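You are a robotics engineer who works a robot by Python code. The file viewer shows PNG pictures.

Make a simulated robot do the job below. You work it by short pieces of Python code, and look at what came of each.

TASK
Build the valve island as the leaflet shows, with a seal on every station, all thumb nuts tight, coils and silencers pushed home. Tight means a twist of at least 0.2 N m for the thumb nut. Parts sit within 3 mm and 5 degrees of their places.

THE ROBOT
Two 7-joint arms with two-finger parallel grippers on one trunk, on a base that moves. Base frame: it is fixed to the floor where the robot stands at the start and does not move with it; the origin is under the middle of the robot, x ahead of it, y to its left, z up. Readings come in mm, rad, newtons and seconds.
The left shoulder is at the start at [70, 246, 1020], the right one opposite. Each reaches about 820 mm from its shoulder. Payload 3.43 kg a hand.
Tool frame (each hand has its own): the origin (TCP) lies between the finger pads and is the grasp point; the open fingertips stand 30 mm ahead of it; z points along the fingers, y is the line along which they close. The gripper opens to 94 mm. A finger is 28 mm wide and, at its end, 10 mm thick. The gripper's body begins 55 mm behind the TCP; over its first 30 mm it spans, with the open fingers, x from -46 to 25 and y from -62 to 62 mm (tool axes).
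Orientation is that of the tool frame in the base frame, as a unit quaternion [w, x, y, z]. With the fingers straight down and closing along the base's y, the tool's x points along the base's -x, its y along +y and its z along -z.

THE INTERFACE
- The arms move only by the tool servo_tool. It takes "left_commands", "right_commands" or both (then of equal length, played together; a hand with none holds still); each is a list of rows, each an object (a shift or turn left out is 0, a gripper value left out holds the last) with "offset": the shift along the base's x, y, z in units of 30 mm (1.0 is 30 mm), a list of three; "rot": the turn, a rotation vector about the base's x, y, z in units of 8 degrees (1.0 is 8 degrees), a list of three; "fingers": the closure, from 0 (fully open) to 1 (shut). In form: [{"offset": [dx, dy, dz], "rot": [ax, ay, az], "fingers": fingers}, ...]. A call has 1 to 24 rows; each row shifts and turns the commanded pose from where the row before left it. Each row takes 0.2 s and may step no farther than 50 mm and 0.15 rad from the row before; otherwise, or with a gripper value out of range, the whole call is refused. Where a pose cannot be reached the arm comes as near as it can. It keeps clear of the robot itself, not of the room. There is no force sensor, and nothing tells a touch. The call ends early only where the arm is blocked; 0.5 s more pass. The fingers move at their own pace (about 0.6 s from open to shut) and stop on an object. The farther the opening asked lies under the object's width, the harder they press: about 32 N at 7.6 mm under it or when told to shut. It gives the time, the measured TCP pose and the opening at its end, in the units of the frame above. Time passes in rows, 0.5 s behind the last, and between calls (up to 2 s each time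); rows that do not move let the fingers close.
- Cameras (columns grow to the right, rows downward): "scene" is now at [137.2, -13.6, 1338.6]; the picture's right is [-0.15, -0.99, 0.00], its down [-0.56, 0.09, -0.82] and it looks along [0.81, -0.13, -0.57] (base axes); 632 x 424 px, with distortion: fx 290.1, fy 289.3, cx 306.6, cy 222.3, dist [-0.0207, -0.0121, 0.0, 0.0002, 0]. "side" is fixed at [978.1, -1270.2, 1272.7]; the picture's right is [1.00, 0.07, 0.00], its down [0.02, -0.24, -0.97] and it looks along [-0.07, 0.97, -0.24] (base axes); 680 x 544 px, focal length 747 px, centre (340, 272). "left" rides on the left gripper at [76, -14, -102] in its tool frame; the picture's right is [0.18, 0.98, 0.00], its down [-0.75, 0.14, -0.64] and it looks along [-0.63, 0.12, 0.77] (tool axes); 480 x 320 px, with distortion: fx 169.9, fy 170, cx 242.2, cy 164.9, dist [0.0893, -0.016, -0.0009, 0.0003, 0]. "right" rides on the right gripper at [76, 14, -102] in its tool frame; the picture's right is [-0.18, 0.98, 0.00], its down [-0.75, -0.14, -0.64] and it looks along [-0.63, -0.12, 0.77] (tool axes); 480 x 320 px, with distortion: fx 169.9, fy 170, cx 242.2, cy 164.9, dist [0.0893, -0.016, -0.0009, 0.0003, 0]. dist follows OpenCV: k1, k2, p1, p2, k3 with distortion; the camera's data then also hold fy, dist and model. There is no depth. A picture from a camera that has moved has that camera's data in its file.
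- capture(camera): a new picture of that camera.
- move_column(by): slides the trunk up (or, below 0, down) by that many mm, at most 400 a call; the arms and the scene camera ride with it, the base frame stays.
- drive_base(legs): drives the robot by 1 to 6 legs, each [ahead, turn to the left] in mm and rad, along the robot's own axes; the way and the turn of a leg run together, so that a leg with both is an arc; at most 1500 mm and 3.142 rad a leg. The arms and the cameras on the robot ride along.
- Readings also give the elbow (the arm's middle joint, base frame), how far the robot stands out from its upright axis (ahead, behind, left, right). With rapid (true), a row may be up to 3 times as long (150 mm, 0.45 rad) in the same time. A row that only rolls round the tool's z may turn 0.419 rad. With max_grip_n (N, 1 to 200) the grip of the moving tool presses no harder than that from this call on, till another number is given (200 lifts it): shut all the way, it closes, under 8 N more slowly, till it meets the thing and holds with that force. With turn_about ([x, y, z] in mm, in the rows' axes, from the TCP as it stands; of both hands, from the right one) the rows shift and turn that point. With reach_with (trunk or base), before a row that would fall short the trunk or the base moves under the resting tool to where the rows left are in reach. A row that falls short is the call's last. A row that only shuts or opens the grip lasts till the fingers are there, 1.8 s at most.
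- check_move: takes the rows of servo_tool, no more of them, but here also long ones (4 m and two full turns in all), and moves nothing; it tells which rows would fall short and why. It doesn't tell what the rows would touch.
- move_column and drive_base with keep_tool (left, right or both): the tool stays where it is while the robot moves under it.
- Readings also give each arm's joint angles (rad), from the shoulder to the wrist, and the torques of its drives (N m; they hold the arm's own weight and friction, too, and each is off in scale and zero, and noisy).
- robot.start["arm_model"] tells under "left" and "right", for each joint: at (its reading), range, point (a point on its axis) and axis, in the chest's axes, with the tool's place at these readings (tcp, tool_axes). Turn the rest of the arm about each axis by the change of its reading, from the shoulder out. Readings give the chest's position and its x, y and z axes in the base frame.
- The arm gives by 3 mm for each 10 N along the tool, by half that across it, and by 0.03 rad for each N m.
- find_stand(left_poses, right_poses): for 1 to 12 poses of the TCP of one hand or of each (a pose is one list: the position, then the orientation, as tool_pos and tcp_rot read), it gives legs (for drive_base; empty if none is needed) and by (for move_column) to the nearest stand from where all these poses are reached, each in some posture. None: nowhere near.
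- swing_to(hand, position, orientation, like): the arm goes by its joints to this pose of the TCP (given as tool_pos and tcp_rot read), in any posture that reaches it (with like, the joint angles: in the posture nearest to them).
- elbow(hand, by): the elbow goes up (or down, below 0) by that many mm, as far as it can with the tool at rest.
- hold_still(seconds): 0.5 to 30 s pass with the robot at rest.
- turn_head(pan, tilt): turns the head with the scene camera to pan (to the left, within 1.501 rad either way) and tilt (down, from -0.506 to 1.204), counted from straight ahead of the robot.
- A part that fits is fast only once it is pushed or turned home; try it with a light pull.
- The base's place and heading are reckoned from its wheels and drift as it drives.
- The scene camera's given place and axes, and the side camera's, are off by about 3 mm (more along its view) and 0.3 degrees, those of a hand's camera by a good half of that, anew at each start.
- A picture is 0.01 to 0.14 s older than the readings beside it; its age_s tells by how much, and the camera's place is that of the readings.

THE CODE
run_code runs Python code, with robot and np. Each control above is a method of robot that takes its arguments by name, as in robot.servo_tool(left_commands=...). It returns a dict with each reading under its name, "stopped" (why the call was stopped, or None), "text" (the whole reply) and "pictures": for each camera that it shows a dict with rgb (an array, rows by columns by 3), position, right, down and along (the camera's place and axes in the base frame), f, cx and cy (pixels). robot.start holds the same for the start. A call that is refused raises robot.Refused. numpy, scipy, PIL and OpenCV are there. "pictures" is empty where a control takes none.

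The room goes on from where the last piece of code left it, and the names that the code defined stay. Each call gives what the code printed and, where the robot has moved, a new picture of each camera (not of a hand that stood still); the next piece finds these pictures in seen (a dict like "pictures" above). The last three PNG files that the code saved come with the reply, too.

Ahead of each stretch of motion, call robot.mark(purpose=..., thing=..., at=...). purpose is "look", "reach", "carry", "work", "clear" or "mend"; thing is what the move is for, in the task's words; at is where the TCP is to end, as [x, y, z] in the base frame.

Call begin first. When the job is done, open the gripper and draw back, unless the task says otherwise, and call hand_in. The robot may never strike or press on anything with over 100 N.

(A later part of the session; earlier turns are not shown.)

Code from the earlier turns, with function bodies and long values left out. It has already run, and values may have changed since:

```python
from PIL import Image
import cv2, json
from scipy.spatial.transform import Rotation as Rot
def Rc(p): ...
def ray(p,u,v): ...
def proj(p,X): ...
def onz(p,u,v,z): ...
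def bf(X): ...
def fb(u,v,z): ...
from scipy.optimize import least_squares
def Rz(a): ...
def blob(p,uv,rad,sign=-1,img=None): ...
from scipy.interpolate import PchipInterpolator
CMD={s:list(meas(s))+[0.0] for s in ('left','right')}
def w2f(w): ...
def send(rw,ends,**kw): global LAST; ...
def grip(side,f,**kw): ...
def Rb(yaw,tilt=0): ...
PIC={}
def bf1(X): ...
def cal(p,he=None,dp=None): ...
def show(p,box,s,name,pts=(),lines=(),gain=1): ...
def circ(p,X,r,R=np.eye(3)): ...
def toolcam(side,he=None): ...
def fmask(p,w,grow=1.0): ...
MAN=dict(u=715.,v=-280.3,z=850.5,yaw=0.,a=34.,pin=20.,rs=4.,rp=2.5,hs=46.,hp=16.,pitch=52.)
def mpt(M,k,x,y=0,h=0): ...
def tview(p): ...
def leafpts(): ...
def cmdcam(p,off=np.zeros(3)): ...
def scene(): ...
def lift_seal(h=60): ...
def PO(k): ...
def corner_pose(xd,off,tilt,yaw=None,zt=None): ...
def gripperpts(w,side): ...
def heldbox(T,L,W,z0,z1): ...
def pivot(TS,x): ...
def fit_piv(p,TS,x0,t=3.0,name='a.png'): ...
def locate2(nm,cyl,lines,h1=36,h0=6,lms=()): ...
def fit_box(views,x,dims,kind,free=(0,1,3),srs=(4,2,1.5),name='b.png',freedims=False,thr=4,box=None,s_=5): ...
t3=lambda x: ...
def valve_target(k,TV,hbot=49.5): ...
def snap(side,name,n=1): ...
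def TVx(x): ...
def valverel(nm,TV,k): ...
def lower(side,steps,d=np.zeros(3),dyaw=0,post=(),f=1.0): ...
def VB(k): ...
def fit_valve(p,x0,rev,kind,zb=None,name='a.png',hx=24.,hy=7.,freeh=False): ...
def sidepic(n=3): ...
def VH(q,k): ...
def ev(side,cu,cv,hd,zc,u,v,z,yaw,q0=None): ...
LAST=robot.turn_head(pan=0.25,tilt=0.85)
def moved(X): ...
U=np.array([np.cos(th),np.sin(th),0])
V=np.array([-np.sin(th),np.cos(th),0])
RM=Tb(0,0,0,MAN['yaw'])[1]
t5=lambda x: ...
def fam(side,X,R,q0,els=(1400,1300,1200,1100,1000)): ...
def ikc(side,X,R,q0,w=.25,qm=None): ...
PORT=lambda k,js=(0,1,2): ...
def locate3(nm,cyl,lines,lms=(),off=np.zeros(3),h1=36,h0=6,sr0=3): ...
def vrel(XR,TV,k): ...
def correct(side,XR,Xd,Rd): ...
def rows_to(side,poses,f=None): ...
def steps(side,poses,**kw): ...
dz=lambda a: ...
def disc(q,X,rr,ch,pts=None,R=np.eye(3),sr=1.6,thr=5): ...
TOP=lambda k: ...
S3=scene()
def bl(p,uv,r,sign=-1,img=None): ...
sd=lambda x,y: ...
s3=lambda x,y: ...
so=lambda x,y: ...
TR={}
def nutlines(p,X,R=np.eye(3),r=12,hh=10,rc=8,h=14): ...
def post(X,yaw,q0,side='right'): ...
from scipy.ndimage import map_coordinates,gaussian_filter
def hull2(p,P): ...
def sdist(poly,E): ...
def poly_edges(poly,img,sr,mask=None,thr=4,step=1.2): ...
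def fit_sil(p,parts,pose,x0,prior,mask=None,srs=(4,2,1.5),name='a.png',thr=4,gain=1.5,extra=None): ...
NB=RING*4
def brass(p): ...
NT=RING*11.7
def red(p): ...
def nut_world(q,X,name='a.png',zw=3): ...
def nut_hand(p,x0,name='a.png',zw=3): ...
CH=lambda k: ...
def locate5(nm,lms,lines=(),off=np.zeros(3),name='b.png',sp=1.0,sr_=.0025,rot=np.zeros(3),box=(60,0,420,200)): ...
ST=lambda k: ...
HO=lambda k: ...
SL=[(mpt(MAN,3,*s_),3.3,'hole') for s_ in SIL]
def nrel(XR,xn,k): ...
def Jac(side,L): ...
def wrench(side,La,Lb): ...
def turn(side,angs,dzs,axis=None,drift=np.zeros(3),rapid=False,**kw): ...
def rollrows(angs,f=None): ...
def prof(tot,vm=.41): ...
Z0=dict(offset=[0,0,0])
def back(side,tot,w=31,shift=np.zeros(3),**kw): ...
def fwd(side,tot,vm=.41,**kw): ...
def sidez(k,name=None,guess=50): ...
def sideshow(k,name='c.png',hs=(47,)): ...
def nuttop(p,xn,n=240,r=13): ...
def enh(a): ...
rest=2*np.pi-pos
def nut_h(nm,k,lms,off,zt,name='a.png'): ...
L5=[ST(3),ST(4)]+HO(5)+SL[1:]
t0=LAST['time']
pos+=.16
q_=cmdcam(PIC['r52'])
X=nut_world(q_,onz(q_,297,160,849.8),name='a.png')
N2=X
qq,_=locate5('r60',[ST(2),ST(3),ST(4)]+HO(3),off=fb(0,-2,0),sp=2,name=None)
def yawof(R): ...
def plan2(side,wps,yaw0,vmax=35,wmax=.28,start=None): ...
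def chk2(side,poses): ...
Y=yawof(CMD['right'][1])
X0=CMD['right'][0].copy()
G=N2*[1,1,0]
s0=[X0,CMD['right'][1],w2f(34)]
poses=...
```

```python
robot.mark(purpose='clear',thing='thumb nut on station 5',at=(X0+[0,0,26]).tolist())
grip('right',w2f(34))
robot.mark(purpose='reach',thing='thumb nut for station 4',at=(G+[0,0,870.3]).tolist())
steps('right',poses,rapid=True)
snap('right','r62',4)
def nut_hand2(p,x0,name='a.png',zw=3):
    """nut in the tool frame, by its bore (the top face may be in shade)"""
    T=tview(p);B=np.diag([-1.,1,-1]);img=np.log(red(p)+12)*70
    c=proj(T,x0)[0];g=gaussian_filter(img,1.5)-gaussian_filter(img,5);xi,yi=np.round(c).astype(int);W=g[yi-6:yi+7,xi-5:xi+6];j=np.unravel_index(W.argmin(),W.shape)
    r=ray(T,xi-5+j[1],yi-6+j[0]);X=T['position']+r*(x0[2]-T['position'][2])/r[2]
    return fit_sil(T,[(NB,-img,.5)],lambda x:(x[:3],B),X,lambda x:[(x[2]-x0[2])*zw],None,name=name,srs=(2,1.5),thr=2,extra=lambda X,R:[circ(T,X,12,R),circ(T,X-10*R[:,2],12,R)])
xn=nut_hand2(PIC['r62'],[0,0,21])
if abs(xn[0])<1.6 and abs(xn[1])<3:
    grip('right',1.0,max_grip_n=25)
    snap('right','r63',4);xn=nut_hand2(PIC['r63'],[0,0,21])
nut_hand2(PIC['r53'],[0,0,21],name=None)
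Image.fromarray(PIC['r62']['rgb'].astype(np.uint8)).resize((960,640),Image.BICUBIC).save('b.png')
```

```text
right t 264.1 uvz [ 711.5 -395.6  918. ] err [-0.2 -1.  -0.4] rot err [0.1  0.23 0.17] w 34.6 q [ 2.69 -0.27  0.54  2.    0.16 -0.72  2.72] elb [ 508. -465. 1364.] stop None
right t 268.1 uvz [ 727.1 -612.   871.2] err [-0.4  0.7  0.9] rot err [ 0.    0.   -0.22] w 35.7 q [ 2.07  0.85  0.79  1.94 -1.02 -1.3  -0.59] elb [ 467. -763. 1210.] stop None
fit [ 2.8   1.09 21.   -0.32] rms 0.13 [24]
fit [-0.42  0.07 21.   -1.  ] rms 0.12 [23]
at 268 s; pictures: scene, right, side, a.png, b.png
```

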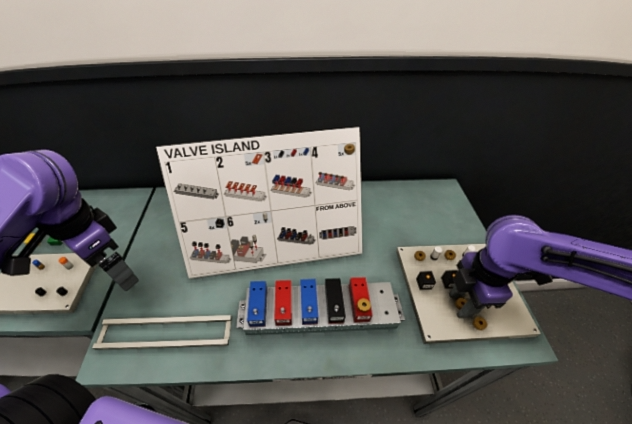

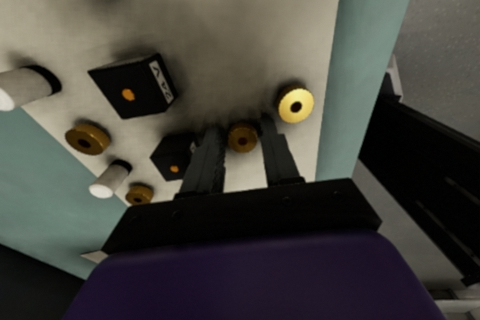

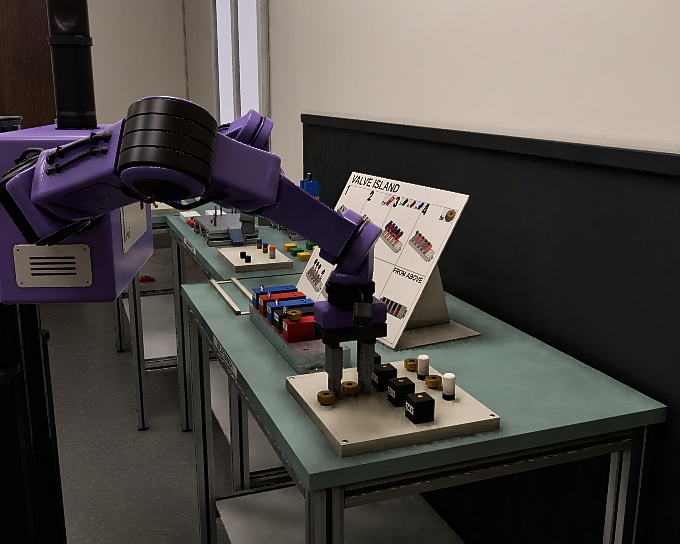

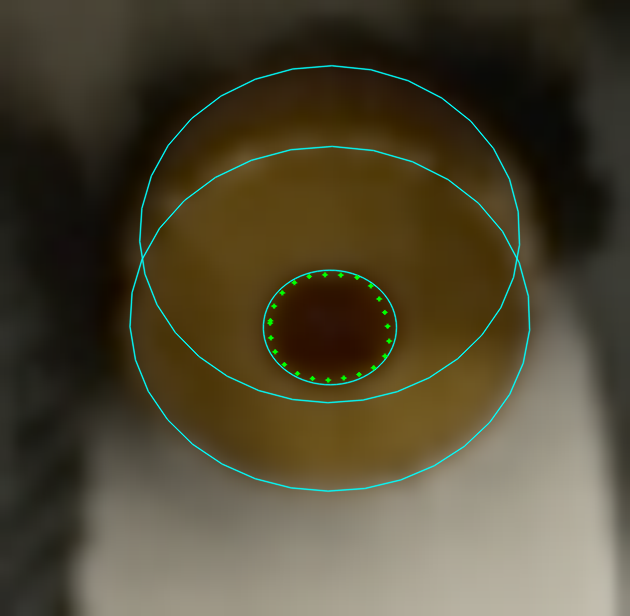

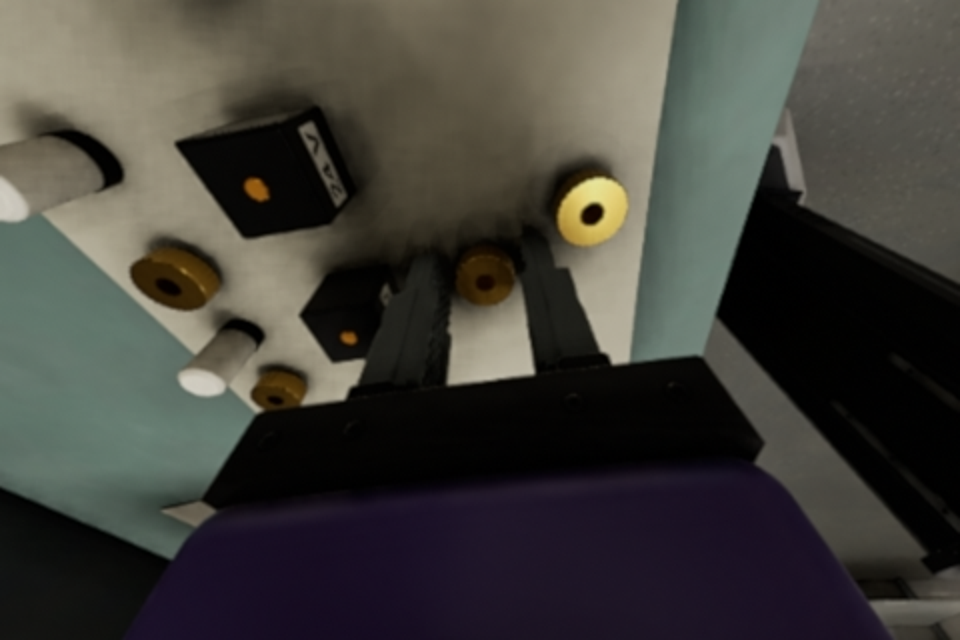

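```python
Dn=sidepic(8)
S5=scene();S5['rgb']=np.mean([robot.capture(camera='scene')['pictures']['scene']['rgb'] for i in range(5)],0)
P0={k:TR[k].copy() for k in ('n1','n2','n3','n4','n5','c1','c2','c3','c4','scr1')};P0['c2']=fb(783.5,-610,867.6);P0['n2']=fb(726,-614,849.8);P0['n3']=fb(683,-635,849.8)
qfix={'r57':locate5('r57',L5,off=fb(0,-2,2.3),sp=2,name=None)[0],'r60':qq,'r59':locate5('r59',[ST(2),ST(3),ST(4),ST(1)]+SL+HO(3),off=fb(0,-2,0),sp=2,name=None)[0]}
views={'r50':(cmdcam(PIC['r50']),'n1'),'r51':(cmdcam(PIC['r51'],fb(-1,-1.4,0)),'n1 c1 c2 c3 c4'),'r52':(cmdcam(PIC['r52'],fb(-1,-1.4,0)),'n2 c1 c2 c3 c4'),'r62':(cmdcam(PIC['r62']),'n2 n3 n4 n5 c2 c3'),
'r57':(qfix['r57'],'n4 c1'),'r59':(qfix['r59'],'n2 c1 c2'),'r60':(qfix['r60'],'n2 n3'),'D':(Dn,'n3 n4 n5 c2 c3 c4'),'S3':(S3,'n1 n4 n5 c1 c2'),'S5':(S5,'n3 n4 c1')}
OB=[];tiles=[]
for nm,(q_,ks) in views.items():
    for k in ks.split():
        X=P0[k];c=proj(q_,X)[0];rr=4 if k[0]=='n' else 3;rad=np.ptp(circ(q_,X,rr),axis=0).max()/2
        img=np.log(red(q_)+12)*70 if k[0]=='n' else red(q_)-q_['rgb'][...,2]*.3
        b=blob(q_,c,max(2.4,rad+1.5),-1 if k[0]=='n' else 1,img)
        if b is None: continue
        OB.append((nm,k,b[0]));bx=(int(c[0])-12,int(c[1])-12,int(c[0])+13,int(c[1])+13);show(q_,bx,5,'t.png',pts=[b[0]],gain=1.5);t_=np.array(Image.open('t.png'));cv2.putText(t_,nm+k,(2,12),0,.45,(255,255,0),1);tiles.append(t_)
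while len(tiles)%9: tiles.append(tiles[0]*0)
Image.fromarray(np.vstack([np.hstack(tiles[i:i+9]) for i in range(0,len(tiles),9)])).save('a.png')
```

```text
r57 true-cmd [-0.2 -2.4  2.3] rot [-0.11 -0.04  0.3 ] res px [[-0.0, 0.2], [-0.1, -0.3], [-0.0, -0.9], [0.1, -0.8], [0.2, 0.3]]
r59 true-cmd [ 0.6 -2.2 -0.9] rot [-0.15 -0.06  0.2 ] res px [[-0.1, -0.0], [0.1, -0.1], [0.0, -0.1], [-0.1, 0.3]]
at 268 s; pictures: t.png, a.png
```

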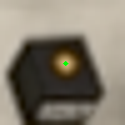

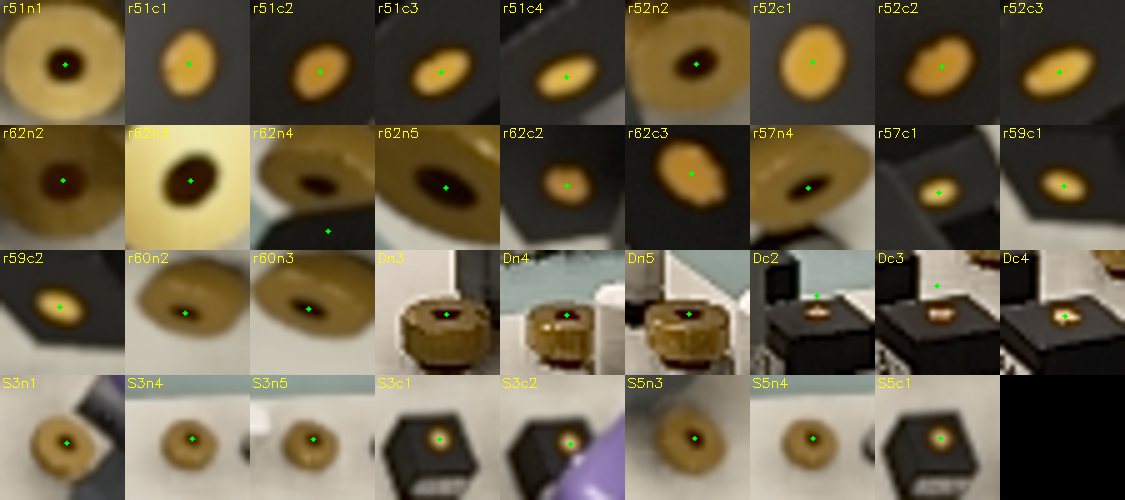

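```python
OB=[o for o in OB if (o[0],o[1]) not in (('r62','n4'),('D','c2'),('D','c3'))]
keys=['n1','n2','n3','n4','n5','c1','c2','c3','c4'];vn=list(views)
sig={'r51':(1.5,.002),'r52':(1.5,.002),'r62':(1.5,.002),'r50':(1,.002),'r57':(.4,.0015),'r59':(.4,.0015),'r60':(.4,.0015),'D':(1,.0005),'S3':(1,.001),'S5':(1,.001)}
def camd(q0,d):
    q=dict(q0);q['position']=q0['position']+d[:3];q['right'],q['down'],q['along']=Rc(q0)@Rot.from_rotvec(d[3:]).as_matrix().T;return q
def unp(x):
    P={k:fb(x[2+2*i],x[3+2*i],x[0] if k[0]=='n' else x[1]) for i,k in enumerate(keys)};d=x[20:].reshape(-1,6);return P,d
def f_(x):
    P,d=unp(x);cams={n:camd(views[n][0],d[i]) for i,n in enumerate(vn)}
    return np.concatenate([(proj(cams[n],P[k])[0]-uv)/.25 for n,k,uv in OB]+[np.r_[d[i,:3]/sig[n][0],d[i,3:]/sig[n][1]] for i,n in enumerate(vn)])
x0=np.r_[849.8,867.6,np.concatenate([bf1(P0[k])[:2] for k in keys]),np.zeros(6*len(vn))]
s=least_squares(f_,x0,loss='soft_l1',f_scale=1.5,x_scale='jac');P,d=unp(s.x);print(np.std(s.fun))
for k in keys: print(k,bf1(P[k]));TR[k]=P[k]
for i,n in enumerate(vn): print(n,bf1(d[i,:3]),np.degrees(d[i,3:]).round(2))
i=vn.index('r62');q62=camd(views['r62'][0],d[i]);T=cal(toolcam('right'));Rt=Rc(q62).T@Rc(T);Xt=q62['position']-Rt@T['position'];print('true-cmd',bf1(Xt-CMD['right'][0]),'nut in tool',(Rt.T@(P['n2']-Xt)).round(2))
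```

```text
0.3767816974684411
n1 [ 721.4 -561.2  849.3]
n2 [ 725.6 -615.5  849.3]
n3 [ 682.6 -636.1  849.3]
n4 [ 852.  -562.8  849.3]
n5 [ 851.7 -635.7  849.3]
c1 [ 782.2 -552.8  867.4]
c2 [ 782.6 -610.9  867.4]
c3 [ 782.7 -668.7  867.4]
c4 [ 783.1 -726.3  867.4]
r50 [ 0.  0. -0.] [-0.  0.  0.]
r51 [-0.7  0.  -0.6] [0.01 0.02 0.02]
r52 [-0.8 -0.5 -0.2] [-0.04  0.01 -0.  ]
r62 [-0.4  0.2 -0. ] [-0.02  0.05 -0.02]
r57 [-0.1  0.1 -0.1] [ 0.02  0.03 -0.  ]
r59 [ 0.  -0.   0.2] [-0.03 -0.04  0.  ]
r60 [ 0.4 -0.   0.2] [-0.01 -0.08  0.1 ]
D [-1.  -0.2 -0.7] [-0.01  0.    0.01]
S3 [-0.1 -0.1 -0.4] [-0.    0.02  0.  ]
S5 [-0.1 -0.  -0.3] [-0.    0.01  0.  ]
true-cmd [-0.5  0.2 -0. ] nut in tool [ 2.99  1.29 21.01]
at 268 s; pictures: none, as the robot has not moved
```

```python
G=CMD['right'][0]+CMD['right'][1]@np.array([2.9,1.2,0])
rows,e=rows_to('right',[(G,None)]);e[2]=1.0
send({'right':rows+[Z0,dict(fingers=1.0)]},{'right':e},max_grip_n=25)
snap('right','r63',4);xn=nut_hand2(PIC['r63'],[0,0,21])
YS=256
OFFS=fb(0,-2.2,-.8)
def nut_carry(k,xn,Y0,via,ys=YS):
    Rt=Rb(ys);Xt=mpt(MAN,k,0,0,46.5)-Rt@np.array([xn[0],xn[1],35.])-OFFS;G=CMD['right'][0]
    return plan2('right',[(G+[0,0,32],Y0+6,None,18)]+via(Xt)+[(Xt+fb(0,-8,14),ys-6,None),(Xt,ys,None,12)],Y0,vmax=38),Xt
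poses,Xt=nut_carry(4,xn,90,lambda Xt:[(fb(718,-500,945),165,None)])
ok=chk2('right',poses)
for p_ in poses: print(bf(p_[0]),round(yawof(p_[1])),end='; ')
```

```text
right t 269.4 uvz [ 724.7 -616.2  870.9] err [-1.5 -0.6  0.6] rot err [ 0.1  -0.06 -0.22] w 23.5 q [ 2.07  0.86  0.78  1.94 -1.02 -1.3  -0.6 ] elb [ 462. -764. 1206.] stop None
fit [-0.92  0.4  21.   -0.34] rms 0.42 [23]
14 max step 35.5 max turn 0.33 every row is in reach
[ 726. -616.  882.] 91; [ 726. -616.  900.] 95; [ 726. -608.  913.] 103; [ 724. -584.  927.] 118; [ 721. -550.  937.] 137; [ 719. -516.  944.] 156; [ 717. -486.  945.] 173; [ 716. -453.  945.] -168; [ 714. -419.  945.] -149; [ 713. -387.  945.] -132; [ 712. -362.  945.] -118; [ 711. -349.  945.] -109; [ 711. -343.  937.] -105; [ 711. -342.  931.] -104;
at 269 s; pictures: scene, right, side, a.png
```

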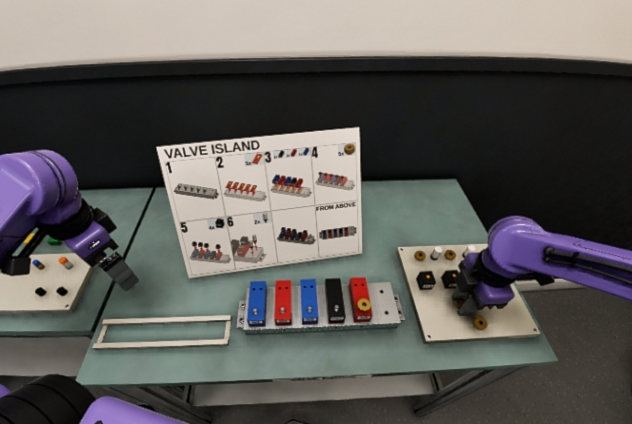

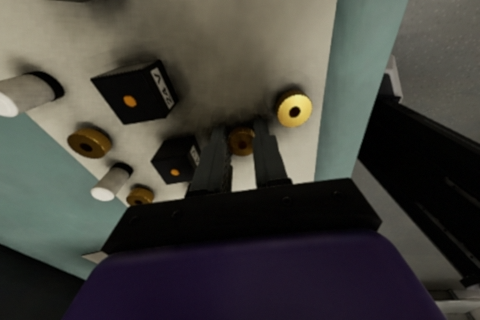

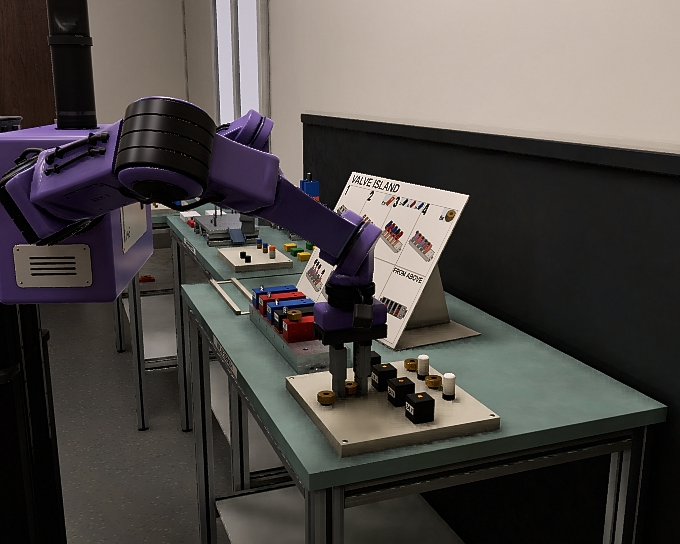

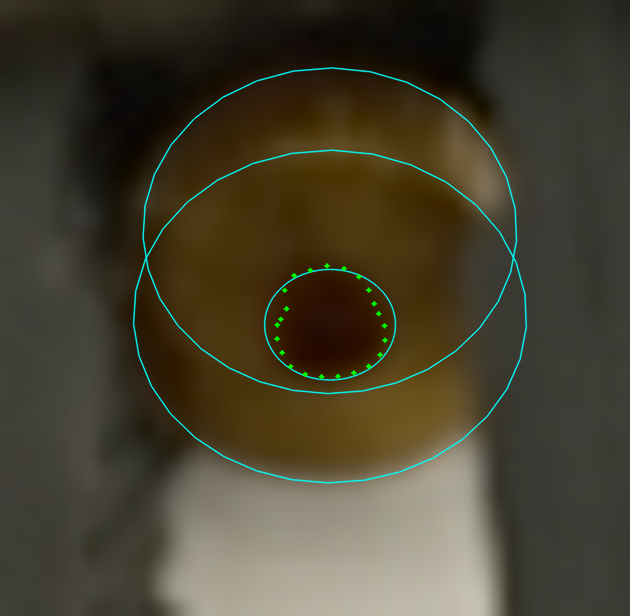

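```python
robot.mark(purpose='carry',thing='thumb nut to the stud of station 4',at=(Xt-[0,0,10]).tolist())
steps('right',poses,rapid=True)
snap('right','r64',4)
xn=nut_hand2(PIC['r64'],[0,0,21])
q_,XR=locate5('r64',[ST(2),ST(3)]+HO(3)+HO(5)+SL,off=OFFS,sp=1.5);h=nrel(XR,xn,4)
sideshow(4,hs=(h[2]+14,))
rows=rollrows([.2]*24);rows=[dict(rot=[0,0,-5/np.radians(8)])]+rollrows([.1]*23);print(robot.check_move(right_commands=rows)['text'])
```

```text
right t 272.8 uvz [ 710.7 -342.2  931.1] err [-0.6 -0.3 -0. ] rot err [0.   0.   0.07] w 23.5 q [ 1.74  0.31  1.4   1.92 -0.95 -1.69 -2.67] elb [ 594. -651. 1172.] stop None
fit [-0.78  0.05 21.   -0.62] rms 0.11 [23]
r64 true-cmd [ 0.6 -2.5 -1.8] rot [-0.09 -0.02  0.03] res px [[0.1, -0.1], [-0.4, 0.4], [-0.4, 0.3], [0.1, -0.6], [0.2, -0.6], [0.1, 0.3]]
nut bottom rel. stud [ 0.26 -0.09 45.46]
right hand would fall short: row 19, 20, 21, 22, 23, 24 (row 19: the arm would meet the robot's body; short by 0.0 mm and 0.07 rad; another posture of the arm reaches the last pose; with reach_with the robot looks for a place from which the rows are in reach)
at 273 s; pictures: scene, right, side, a.png, b.png, c.png
```

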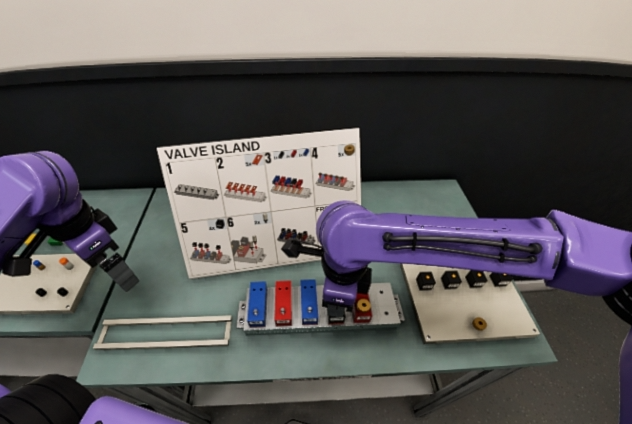

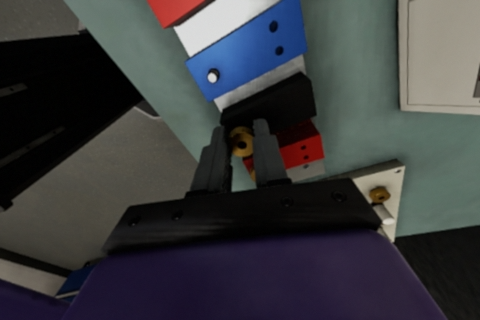

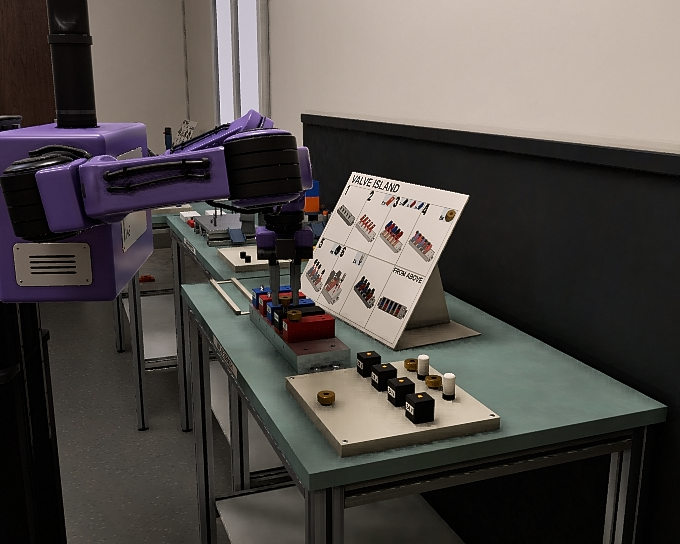

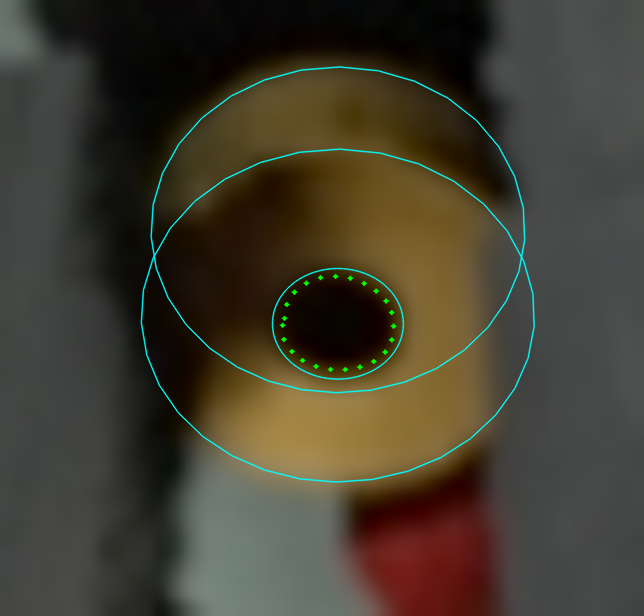

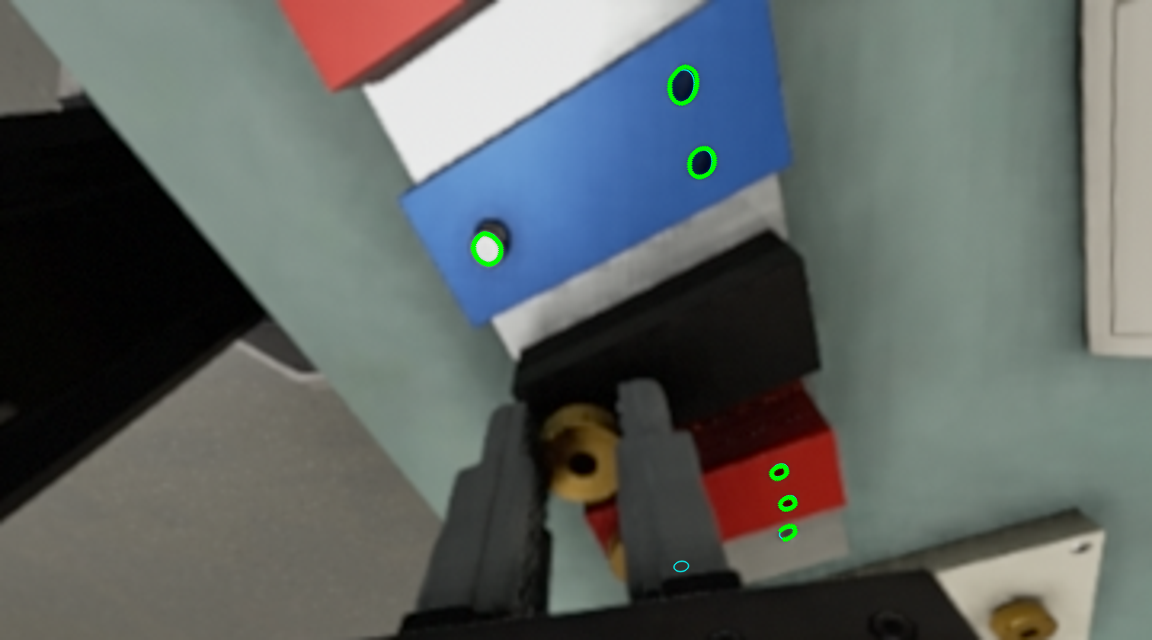

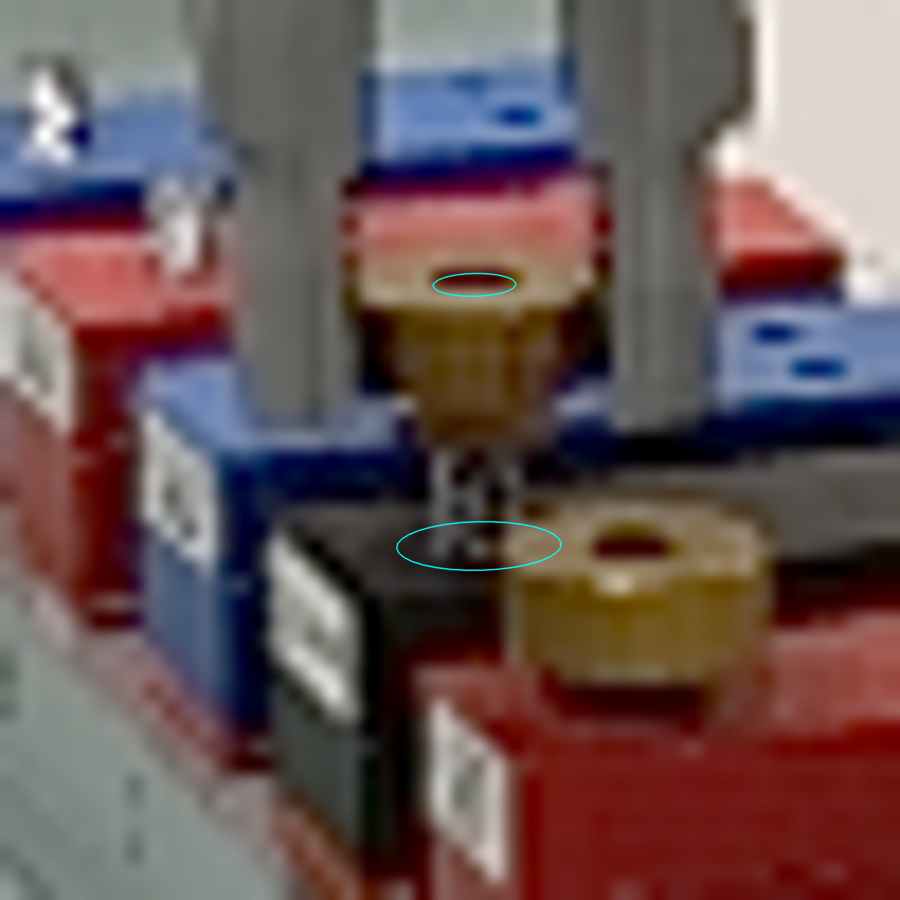

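```python
def first_stroke(k,xn,h,tot=6.6):
    X,R,f=CMD['right'];a=np.array([xn[0],xn[1],0.]);P=X+R@a-RM@np.array([h[0],h[1],0]);dn=h[2]-35.0;poses=[]
    for fr in (.25,.62,.86,1.0): poses.append((P-R@a-[0,0,dn*fr],R))
    P=P-[0,0,dn];w=np.r_[.3,.6,np.ones(16),.7,.35];w=w/w.sum()
    for c in np.cumsum(w):
        Rn=Rz(-tot*c)@R;poses.append((P-[0,0,1.2*c]-Rn@a,Rn))
    steps('right',poses,rapid=True,max_grip_n=200);print('   J7',LAST['right_joint torques'][6]);return P
robot.mark(purpose='work',thing='screw thumb nut on station 4 tight',at=(mpt(MAN,4,0,0,69)).tolist())
P=first_stroke(4,xn,h)
snap('right','r65',4);xn2=nut_hand2(PIC['r65'],[0,0,21])
q_,XR=locate5('r65',[ST(2),ST(3)]+HO(3)+HO(5)+SL,off=fb(0,-2.3,2.5),sp=1.5);h2=nrel(XR,xn2,4)
sideshow(4,hs=(h2[2]+14,))
```

```text
right t 278.2 uvz [ 711.2 -342.6  922.6] err [-0.1 -0.8  3.1] rot err [0.01 0.16 0.38] w 23.1 q [ 2.63 -0.26  0.69  1.92 -0.02 -0.79  2.94] elb [ 515. -469. 1350.] stop None
   J7 0.04
fit [-0.83  0.07 21.   -1.  ] rms 0.12 [23]
r65 true-cmd [ 0.3 -2.6  1.4] rot [-0.19 -0.04  0.06] res px [[0.1, -0.0], [-0.1, -0.1], [-0.5, 0.4], [-0.5, 0.5], [-0.0, -0.9], [0.1, -0.8], [0.2, 0.3]]
nut bottom rel. stud [-0.25 -0.29 37.06]
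at 278 s; pictures: scene, right, side, a.png, b.png, c.png
```

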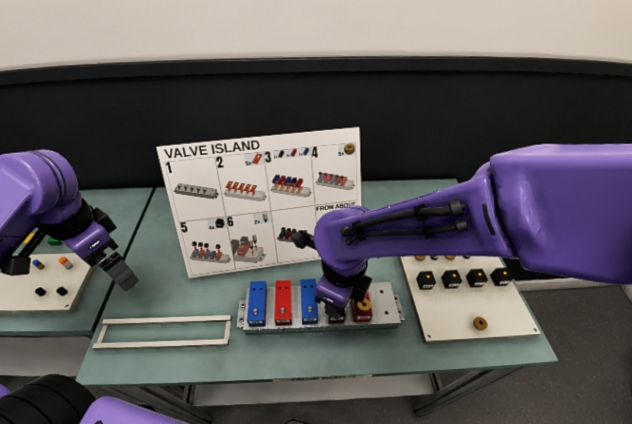

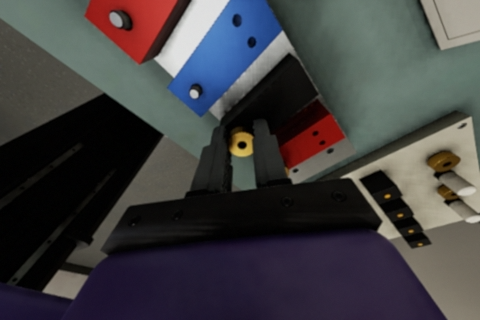

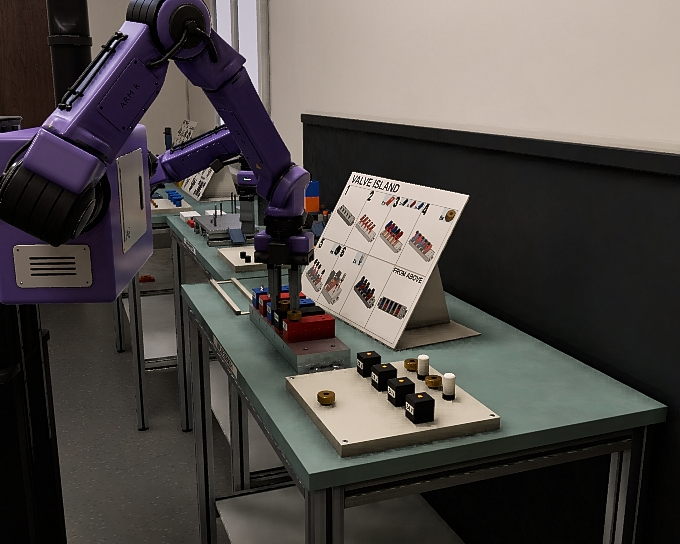

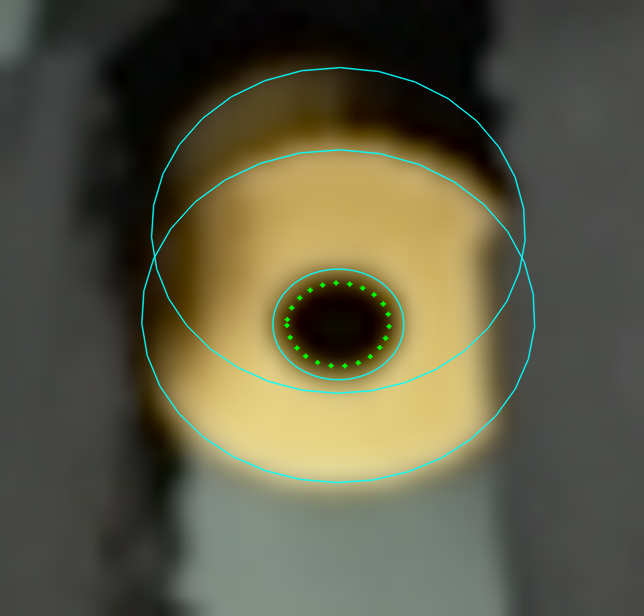

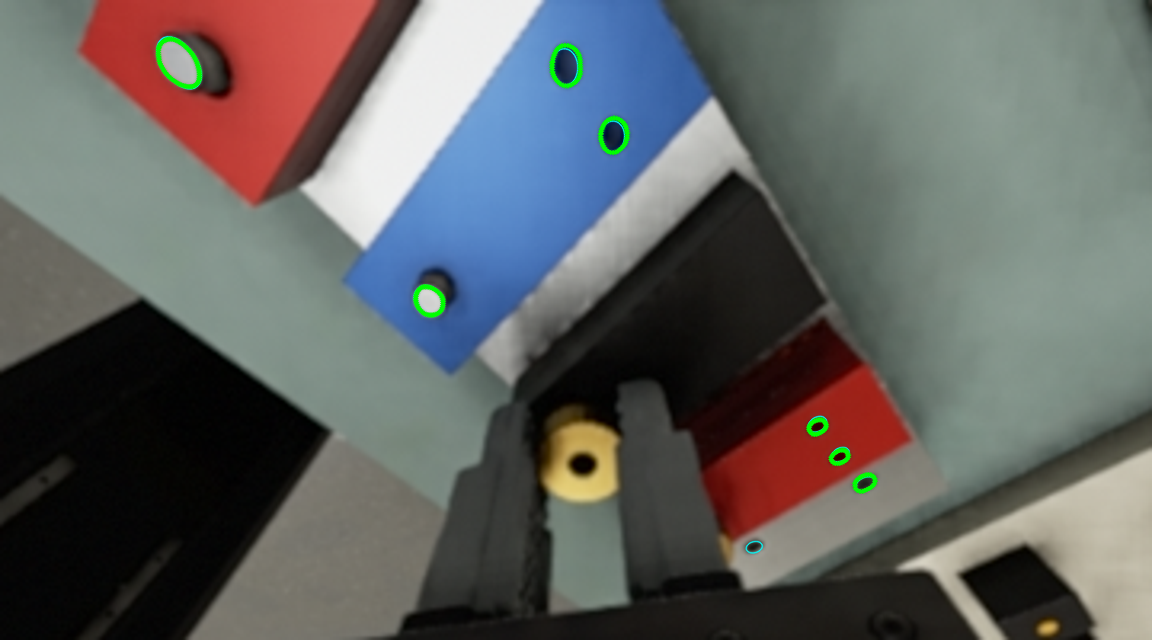

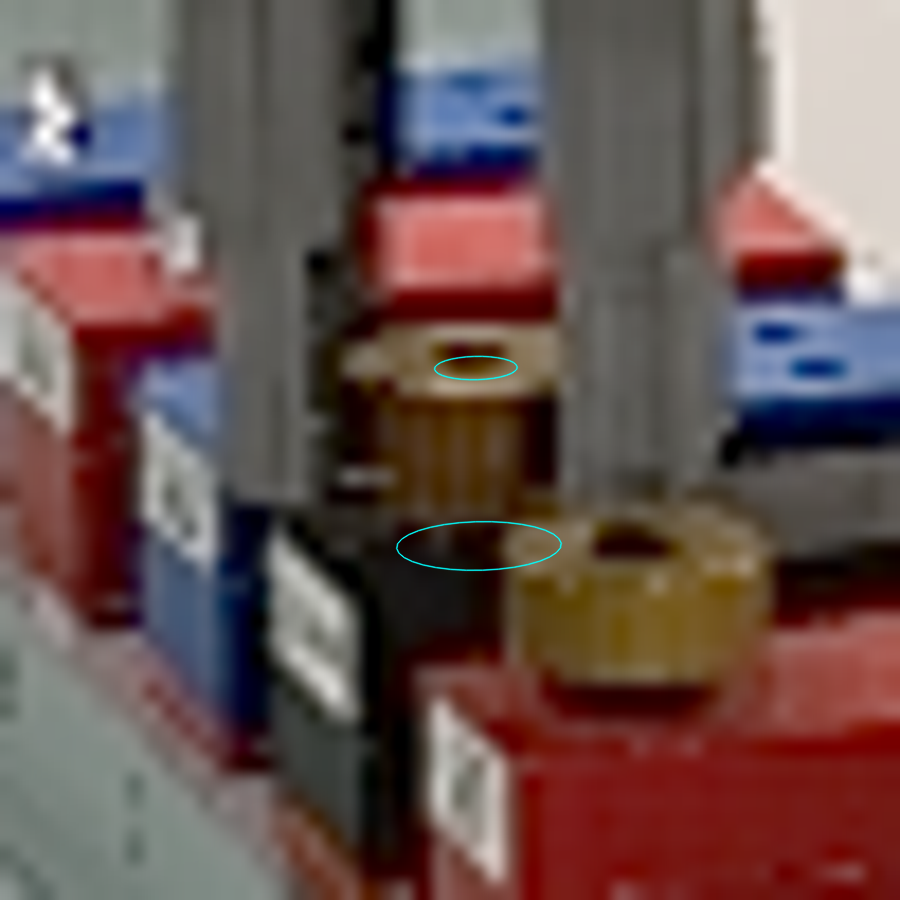

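```python
def run_down(k,P,b0=6.8,stroke=6.72):
    X=CMD['right'][0];shift=P*[1,1,0]+[0,0,918.4]-X
    t=robot.check_move(right_commands=rollrows(prof(-b0)))['text'];assert 'every row' in t,t
    back('right',b0,shift=shift,max_grip_n=200)
    t=robot.check_move(right_commands=rollrows(prof(stroke)))['text'];assert 'every row' in t,t
    for i in range(2):
        t_=fwd('right',stroke)
        back('right',stroke)
    return last_stroke(stroke)
def last_stroke(stroke):
    tail=[.3,.2,.15,.1,.08,.07,.06];n=int(np.ceil((stroke-sum(tail)-.22)/.41));angs=[.22]+[(stroke-sum(tail)-.22)/n]*n+tail
    X,R,f=CMD['right'];r=send({'right':rollrows(angs)},{'right':[X,Rz(-stroke)@R,f]});print('   FINAL J7 torque',r['right_joint torques'][6],len(angs));return r['right_joint torques'][6]
t_=run_down(4,P)
snap('right','r66',4)
nut_h('r66',4,[ST(2),ST(3)]+HO(3)+HO(5)+SL,fb(0,-2.3,0),47.4)
sideshow(4)
```

```text
right t 283.5 uvz [ 710.4 -344.2  917.7] err [-0.5 -1.7 -0.7] rot err [-0.25  0.03  0.26] w 23.2 q [ 1.42  0.33  1.64  1.92 -1.03 -2.   -2.72] elb [ 590. -655. 1092.] stop None
right t 287.7 uvz [ 711.7 -344.6  916.8] err [ 0.7 -2.1 -1.6] rot err [0.09 0.24 0.01] w 23.1 q [ 2.57 -0.23  0.7   1.92 -0.13 -0.78  2.93] elb [ 527. -481. 1354.] stop None
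   J7 torque 0.01 w 23.1
right t 292.9 uvz [ 711.  -344.4  918.1] err [ 0.1 -1.9 -0.3] rot err [-0.22 -0.13  0.1 ] w 23.1 q [ 1.42  0.33  1.62  1.92 -1.04 -2.   -2.72] elb [ 590. -657. 1093.] stop None
right t 297.7 uvz [ 710.7 -343.9  916.6] err [-0.3 -1.4 -1.8] rot err [ 0.    0.16 -0.15] w 23.1 q [ 2.57 -0.23  0.7   1.92 -0.13 -0.78  2.94] elb [ 528. -480. 1352.] stop None
   J7 torque 0.0 w 23.1
right t 303.3 uvz [ 711.2 -344.2  920.2] err [ 0.3 -1.6  1.8] rot err [-0.13  0.22  0.1 ] w 23.6 q [ 1.4   0.32  1.65  1.92 -1.03 -2.03 -2.7 ] elb [ 594. -654. 1087.] stop None
right t 308.2 uvz [ 711.9 -344.3  919.2] err [ 0.9 -1.7  0.8] rot err [-0.08 -0.08  0.18] w 23.8 q [ 2.56 -0.2   0.72  1.92 -0.18 -0.79  2.98] elb [ 528. -490. 1352.] stop None
   FINAL J7 torque 0.17 22
r66 true-cmd [ 0.1 -3.1 -0.7] rot [-0.23 -0.03  0.08] res px [[0.1, -0.0], [-0.1, -0.2], [-0.6, 0.3], [-0.4, 0.4], [-0.1, -0.6], [0.3, -0.7], [0.2, 0.3]]
fit [ 0.28  0.17  0.54 -0.23] rms 0.25 [36, 23]
r66 nut top 47.68
at 308 s; pictures: scene, right, side, a.png, c.png
```

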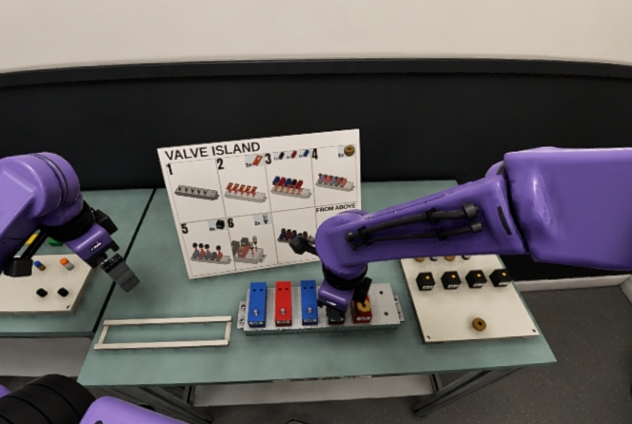

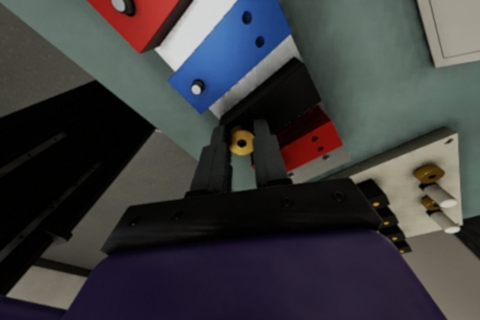

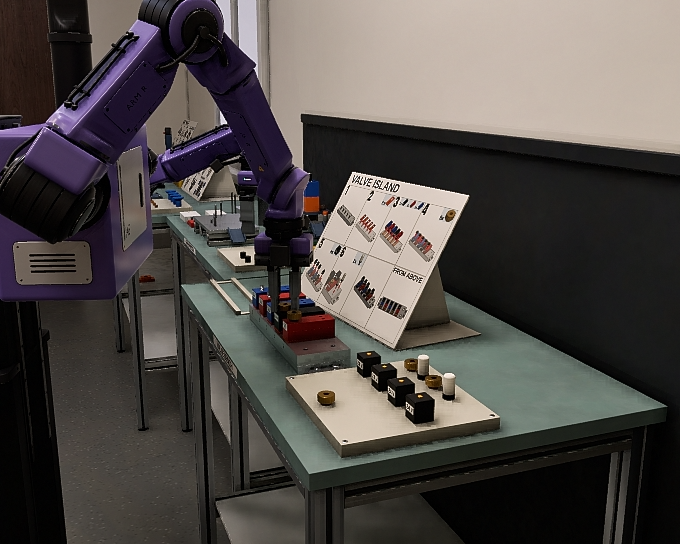

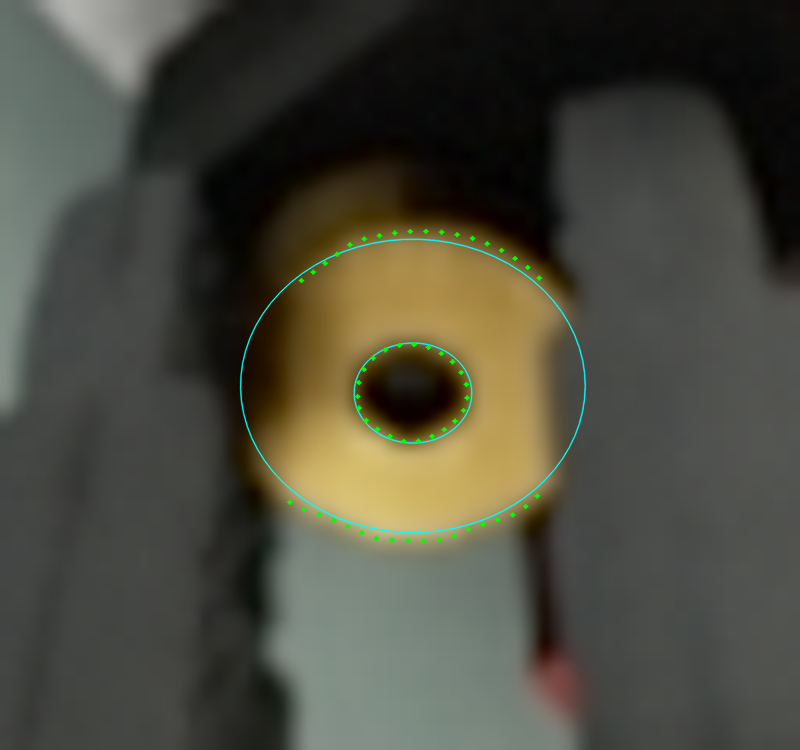

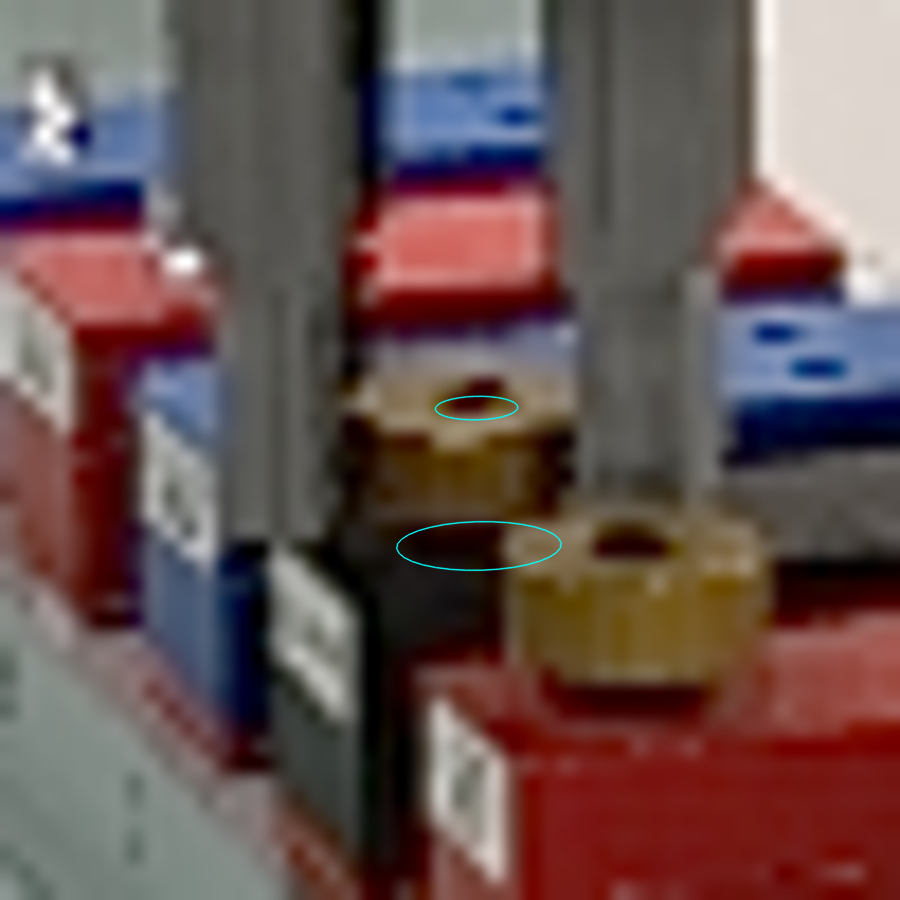

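```python
def nip(n=5,thr=.33,a=.07):
    for i in range(n):
        X,R,f=CMD['right'];r=send({'right':rollrows([a,a])},{'right':[X,Rz(-2*a)@R,f]});t=r['right_joint torques'][6];print('   nip J7',t,'w',r['right_grip_width'])
        if t>thr: break
    return t
back('right',.9)
t_=nip()
```

```text
right t 310.9 uvz [ 711.4 -343.5  917.9] err [ 0.4 -0.9 -0.5] rot err [-0.07  0.15  0.01] w 23.3 q [ 2.4  -0.05  0.83  1.92 -0.49 -0.92  2.36] elb [ 555. -539. 1328.] stop None
right t 311.7 uvz [ 711.3 -341.8  918.9] err [0.3 0.8 0.5] rot err [0.05 0.1  1.35] w 23.5 q [ 2.42 -0.08  0.81  1.92 -0.45 -0.88  2.44] elb [ 551. -533. 1334.] stop None
   nip J7 0.4 w 23.5
at 312 s; pictures: scene, right, side
```

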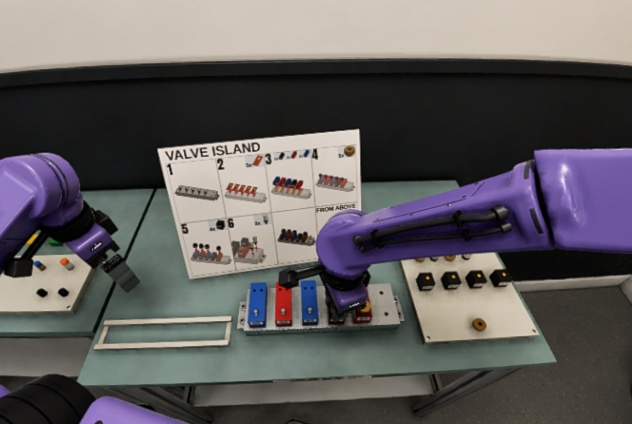

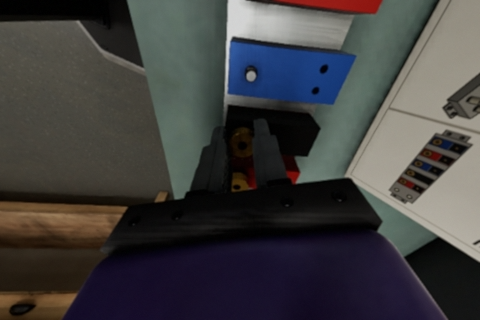

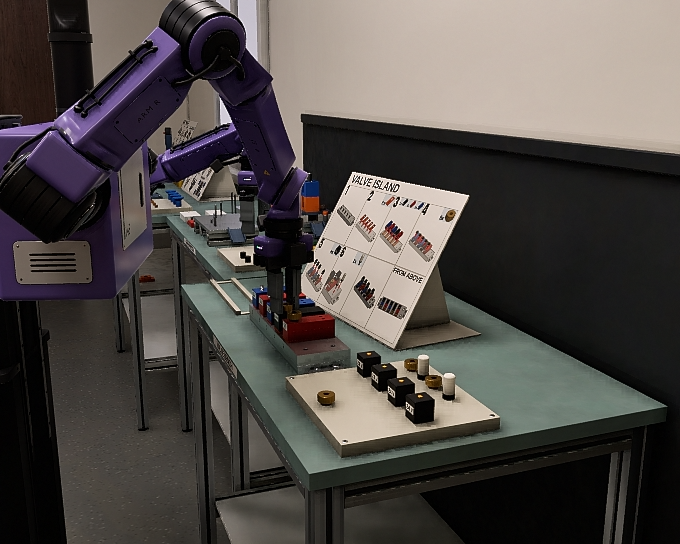

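```python
def fetch_nut(key,kfrom,kto,via,off=fb(-.8,0,0),Yp=90):
    Y=yawof(CMD['right'][1]);Y=Y-360 if Y>60 else Y
    X0=CMD['right'][0].copy();G=TR[key]*[1,1,0]-off
    s0=[X0,CMD['right'][1],w2f(34)]
    poses=plan2('right',[(X0+[0,0,27],Y+10,None,18)]+via(G,Y)+[(G+[0,0,892],Yp,None,22),(G+[0,0,870.3],Yp,None,11)],Y,start=s0,vmax=38)
    assert chk2('right',poses)
    robot.mark(purpose='clear',thing='thumb nut on station %d'%kfrom,at=(X0+[0,0,27]).tolist())
    grip('right',w2f(34))
    robot.mark(purpose='reach',thing='thumb nut for station %d'%kto,at=(G+[0,0,870.3]).tolist())
    steps('right',poses,rapid=True)
    snap('right','pick'+key,4);xn=nut_hand2(PIC['pick'+key],[0,0,21])
    if abs(xn[0])<1.8 and abs(xn[1])<3:
        grip('right',1.0,max_grip_n=25)
        snap('right','held'+key,4);xn=nut_hand2(PIC['held'+key],[0,0,21])
    return xn
xn=fetch_nut('n3',4,3,lambda G,Y:[(fb(700,-490,946),Y+(90-Y)*.5,w2f(36)),(G+fb(0,10,916),76,None)])
```

```text
15 max step 41.2 max turn 0.31 every row is in reach
right t 312.3 uvz [ 711.4 -343.5  918.1] err [ 0.5 -1.  -0.3] rot err [0.   0.   0.07] w 34.5 q [ 2.43 -0.08  0.8   1.92 -0.44 -0.88  2.45] elb [ 550. -530. 1336.] stop None
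right t 315.8 uvz [ 683.2 -636.   870.2] err [-0.1  0.2 -0.1] rot err [0.16 0.04 0.03] w 35.6 q [ 2.    1.1   0.88  2.08 -1.14 -1.43 -0.55] elb [ 412. -793. 1178.] stop None
fit [-0.69  0.51 21.   -0.3 ] rms 0.17 [23]
right t 316.9 uvz [ 683.3 -635.9  869.8] err [-0.   0.2 -0.5] rot err [0.16 0.04 0.03] w 23.3 q [ 2.    1.1   0.88  2.08 -1.14 -1.43 -0.55] elb [ 412. -793. 1178.] stop None
fit [-0.99 -0.14 21.   -0.33] rms 0.32 [23]
at 317 s; pictures: scene, right, side, a.png
```

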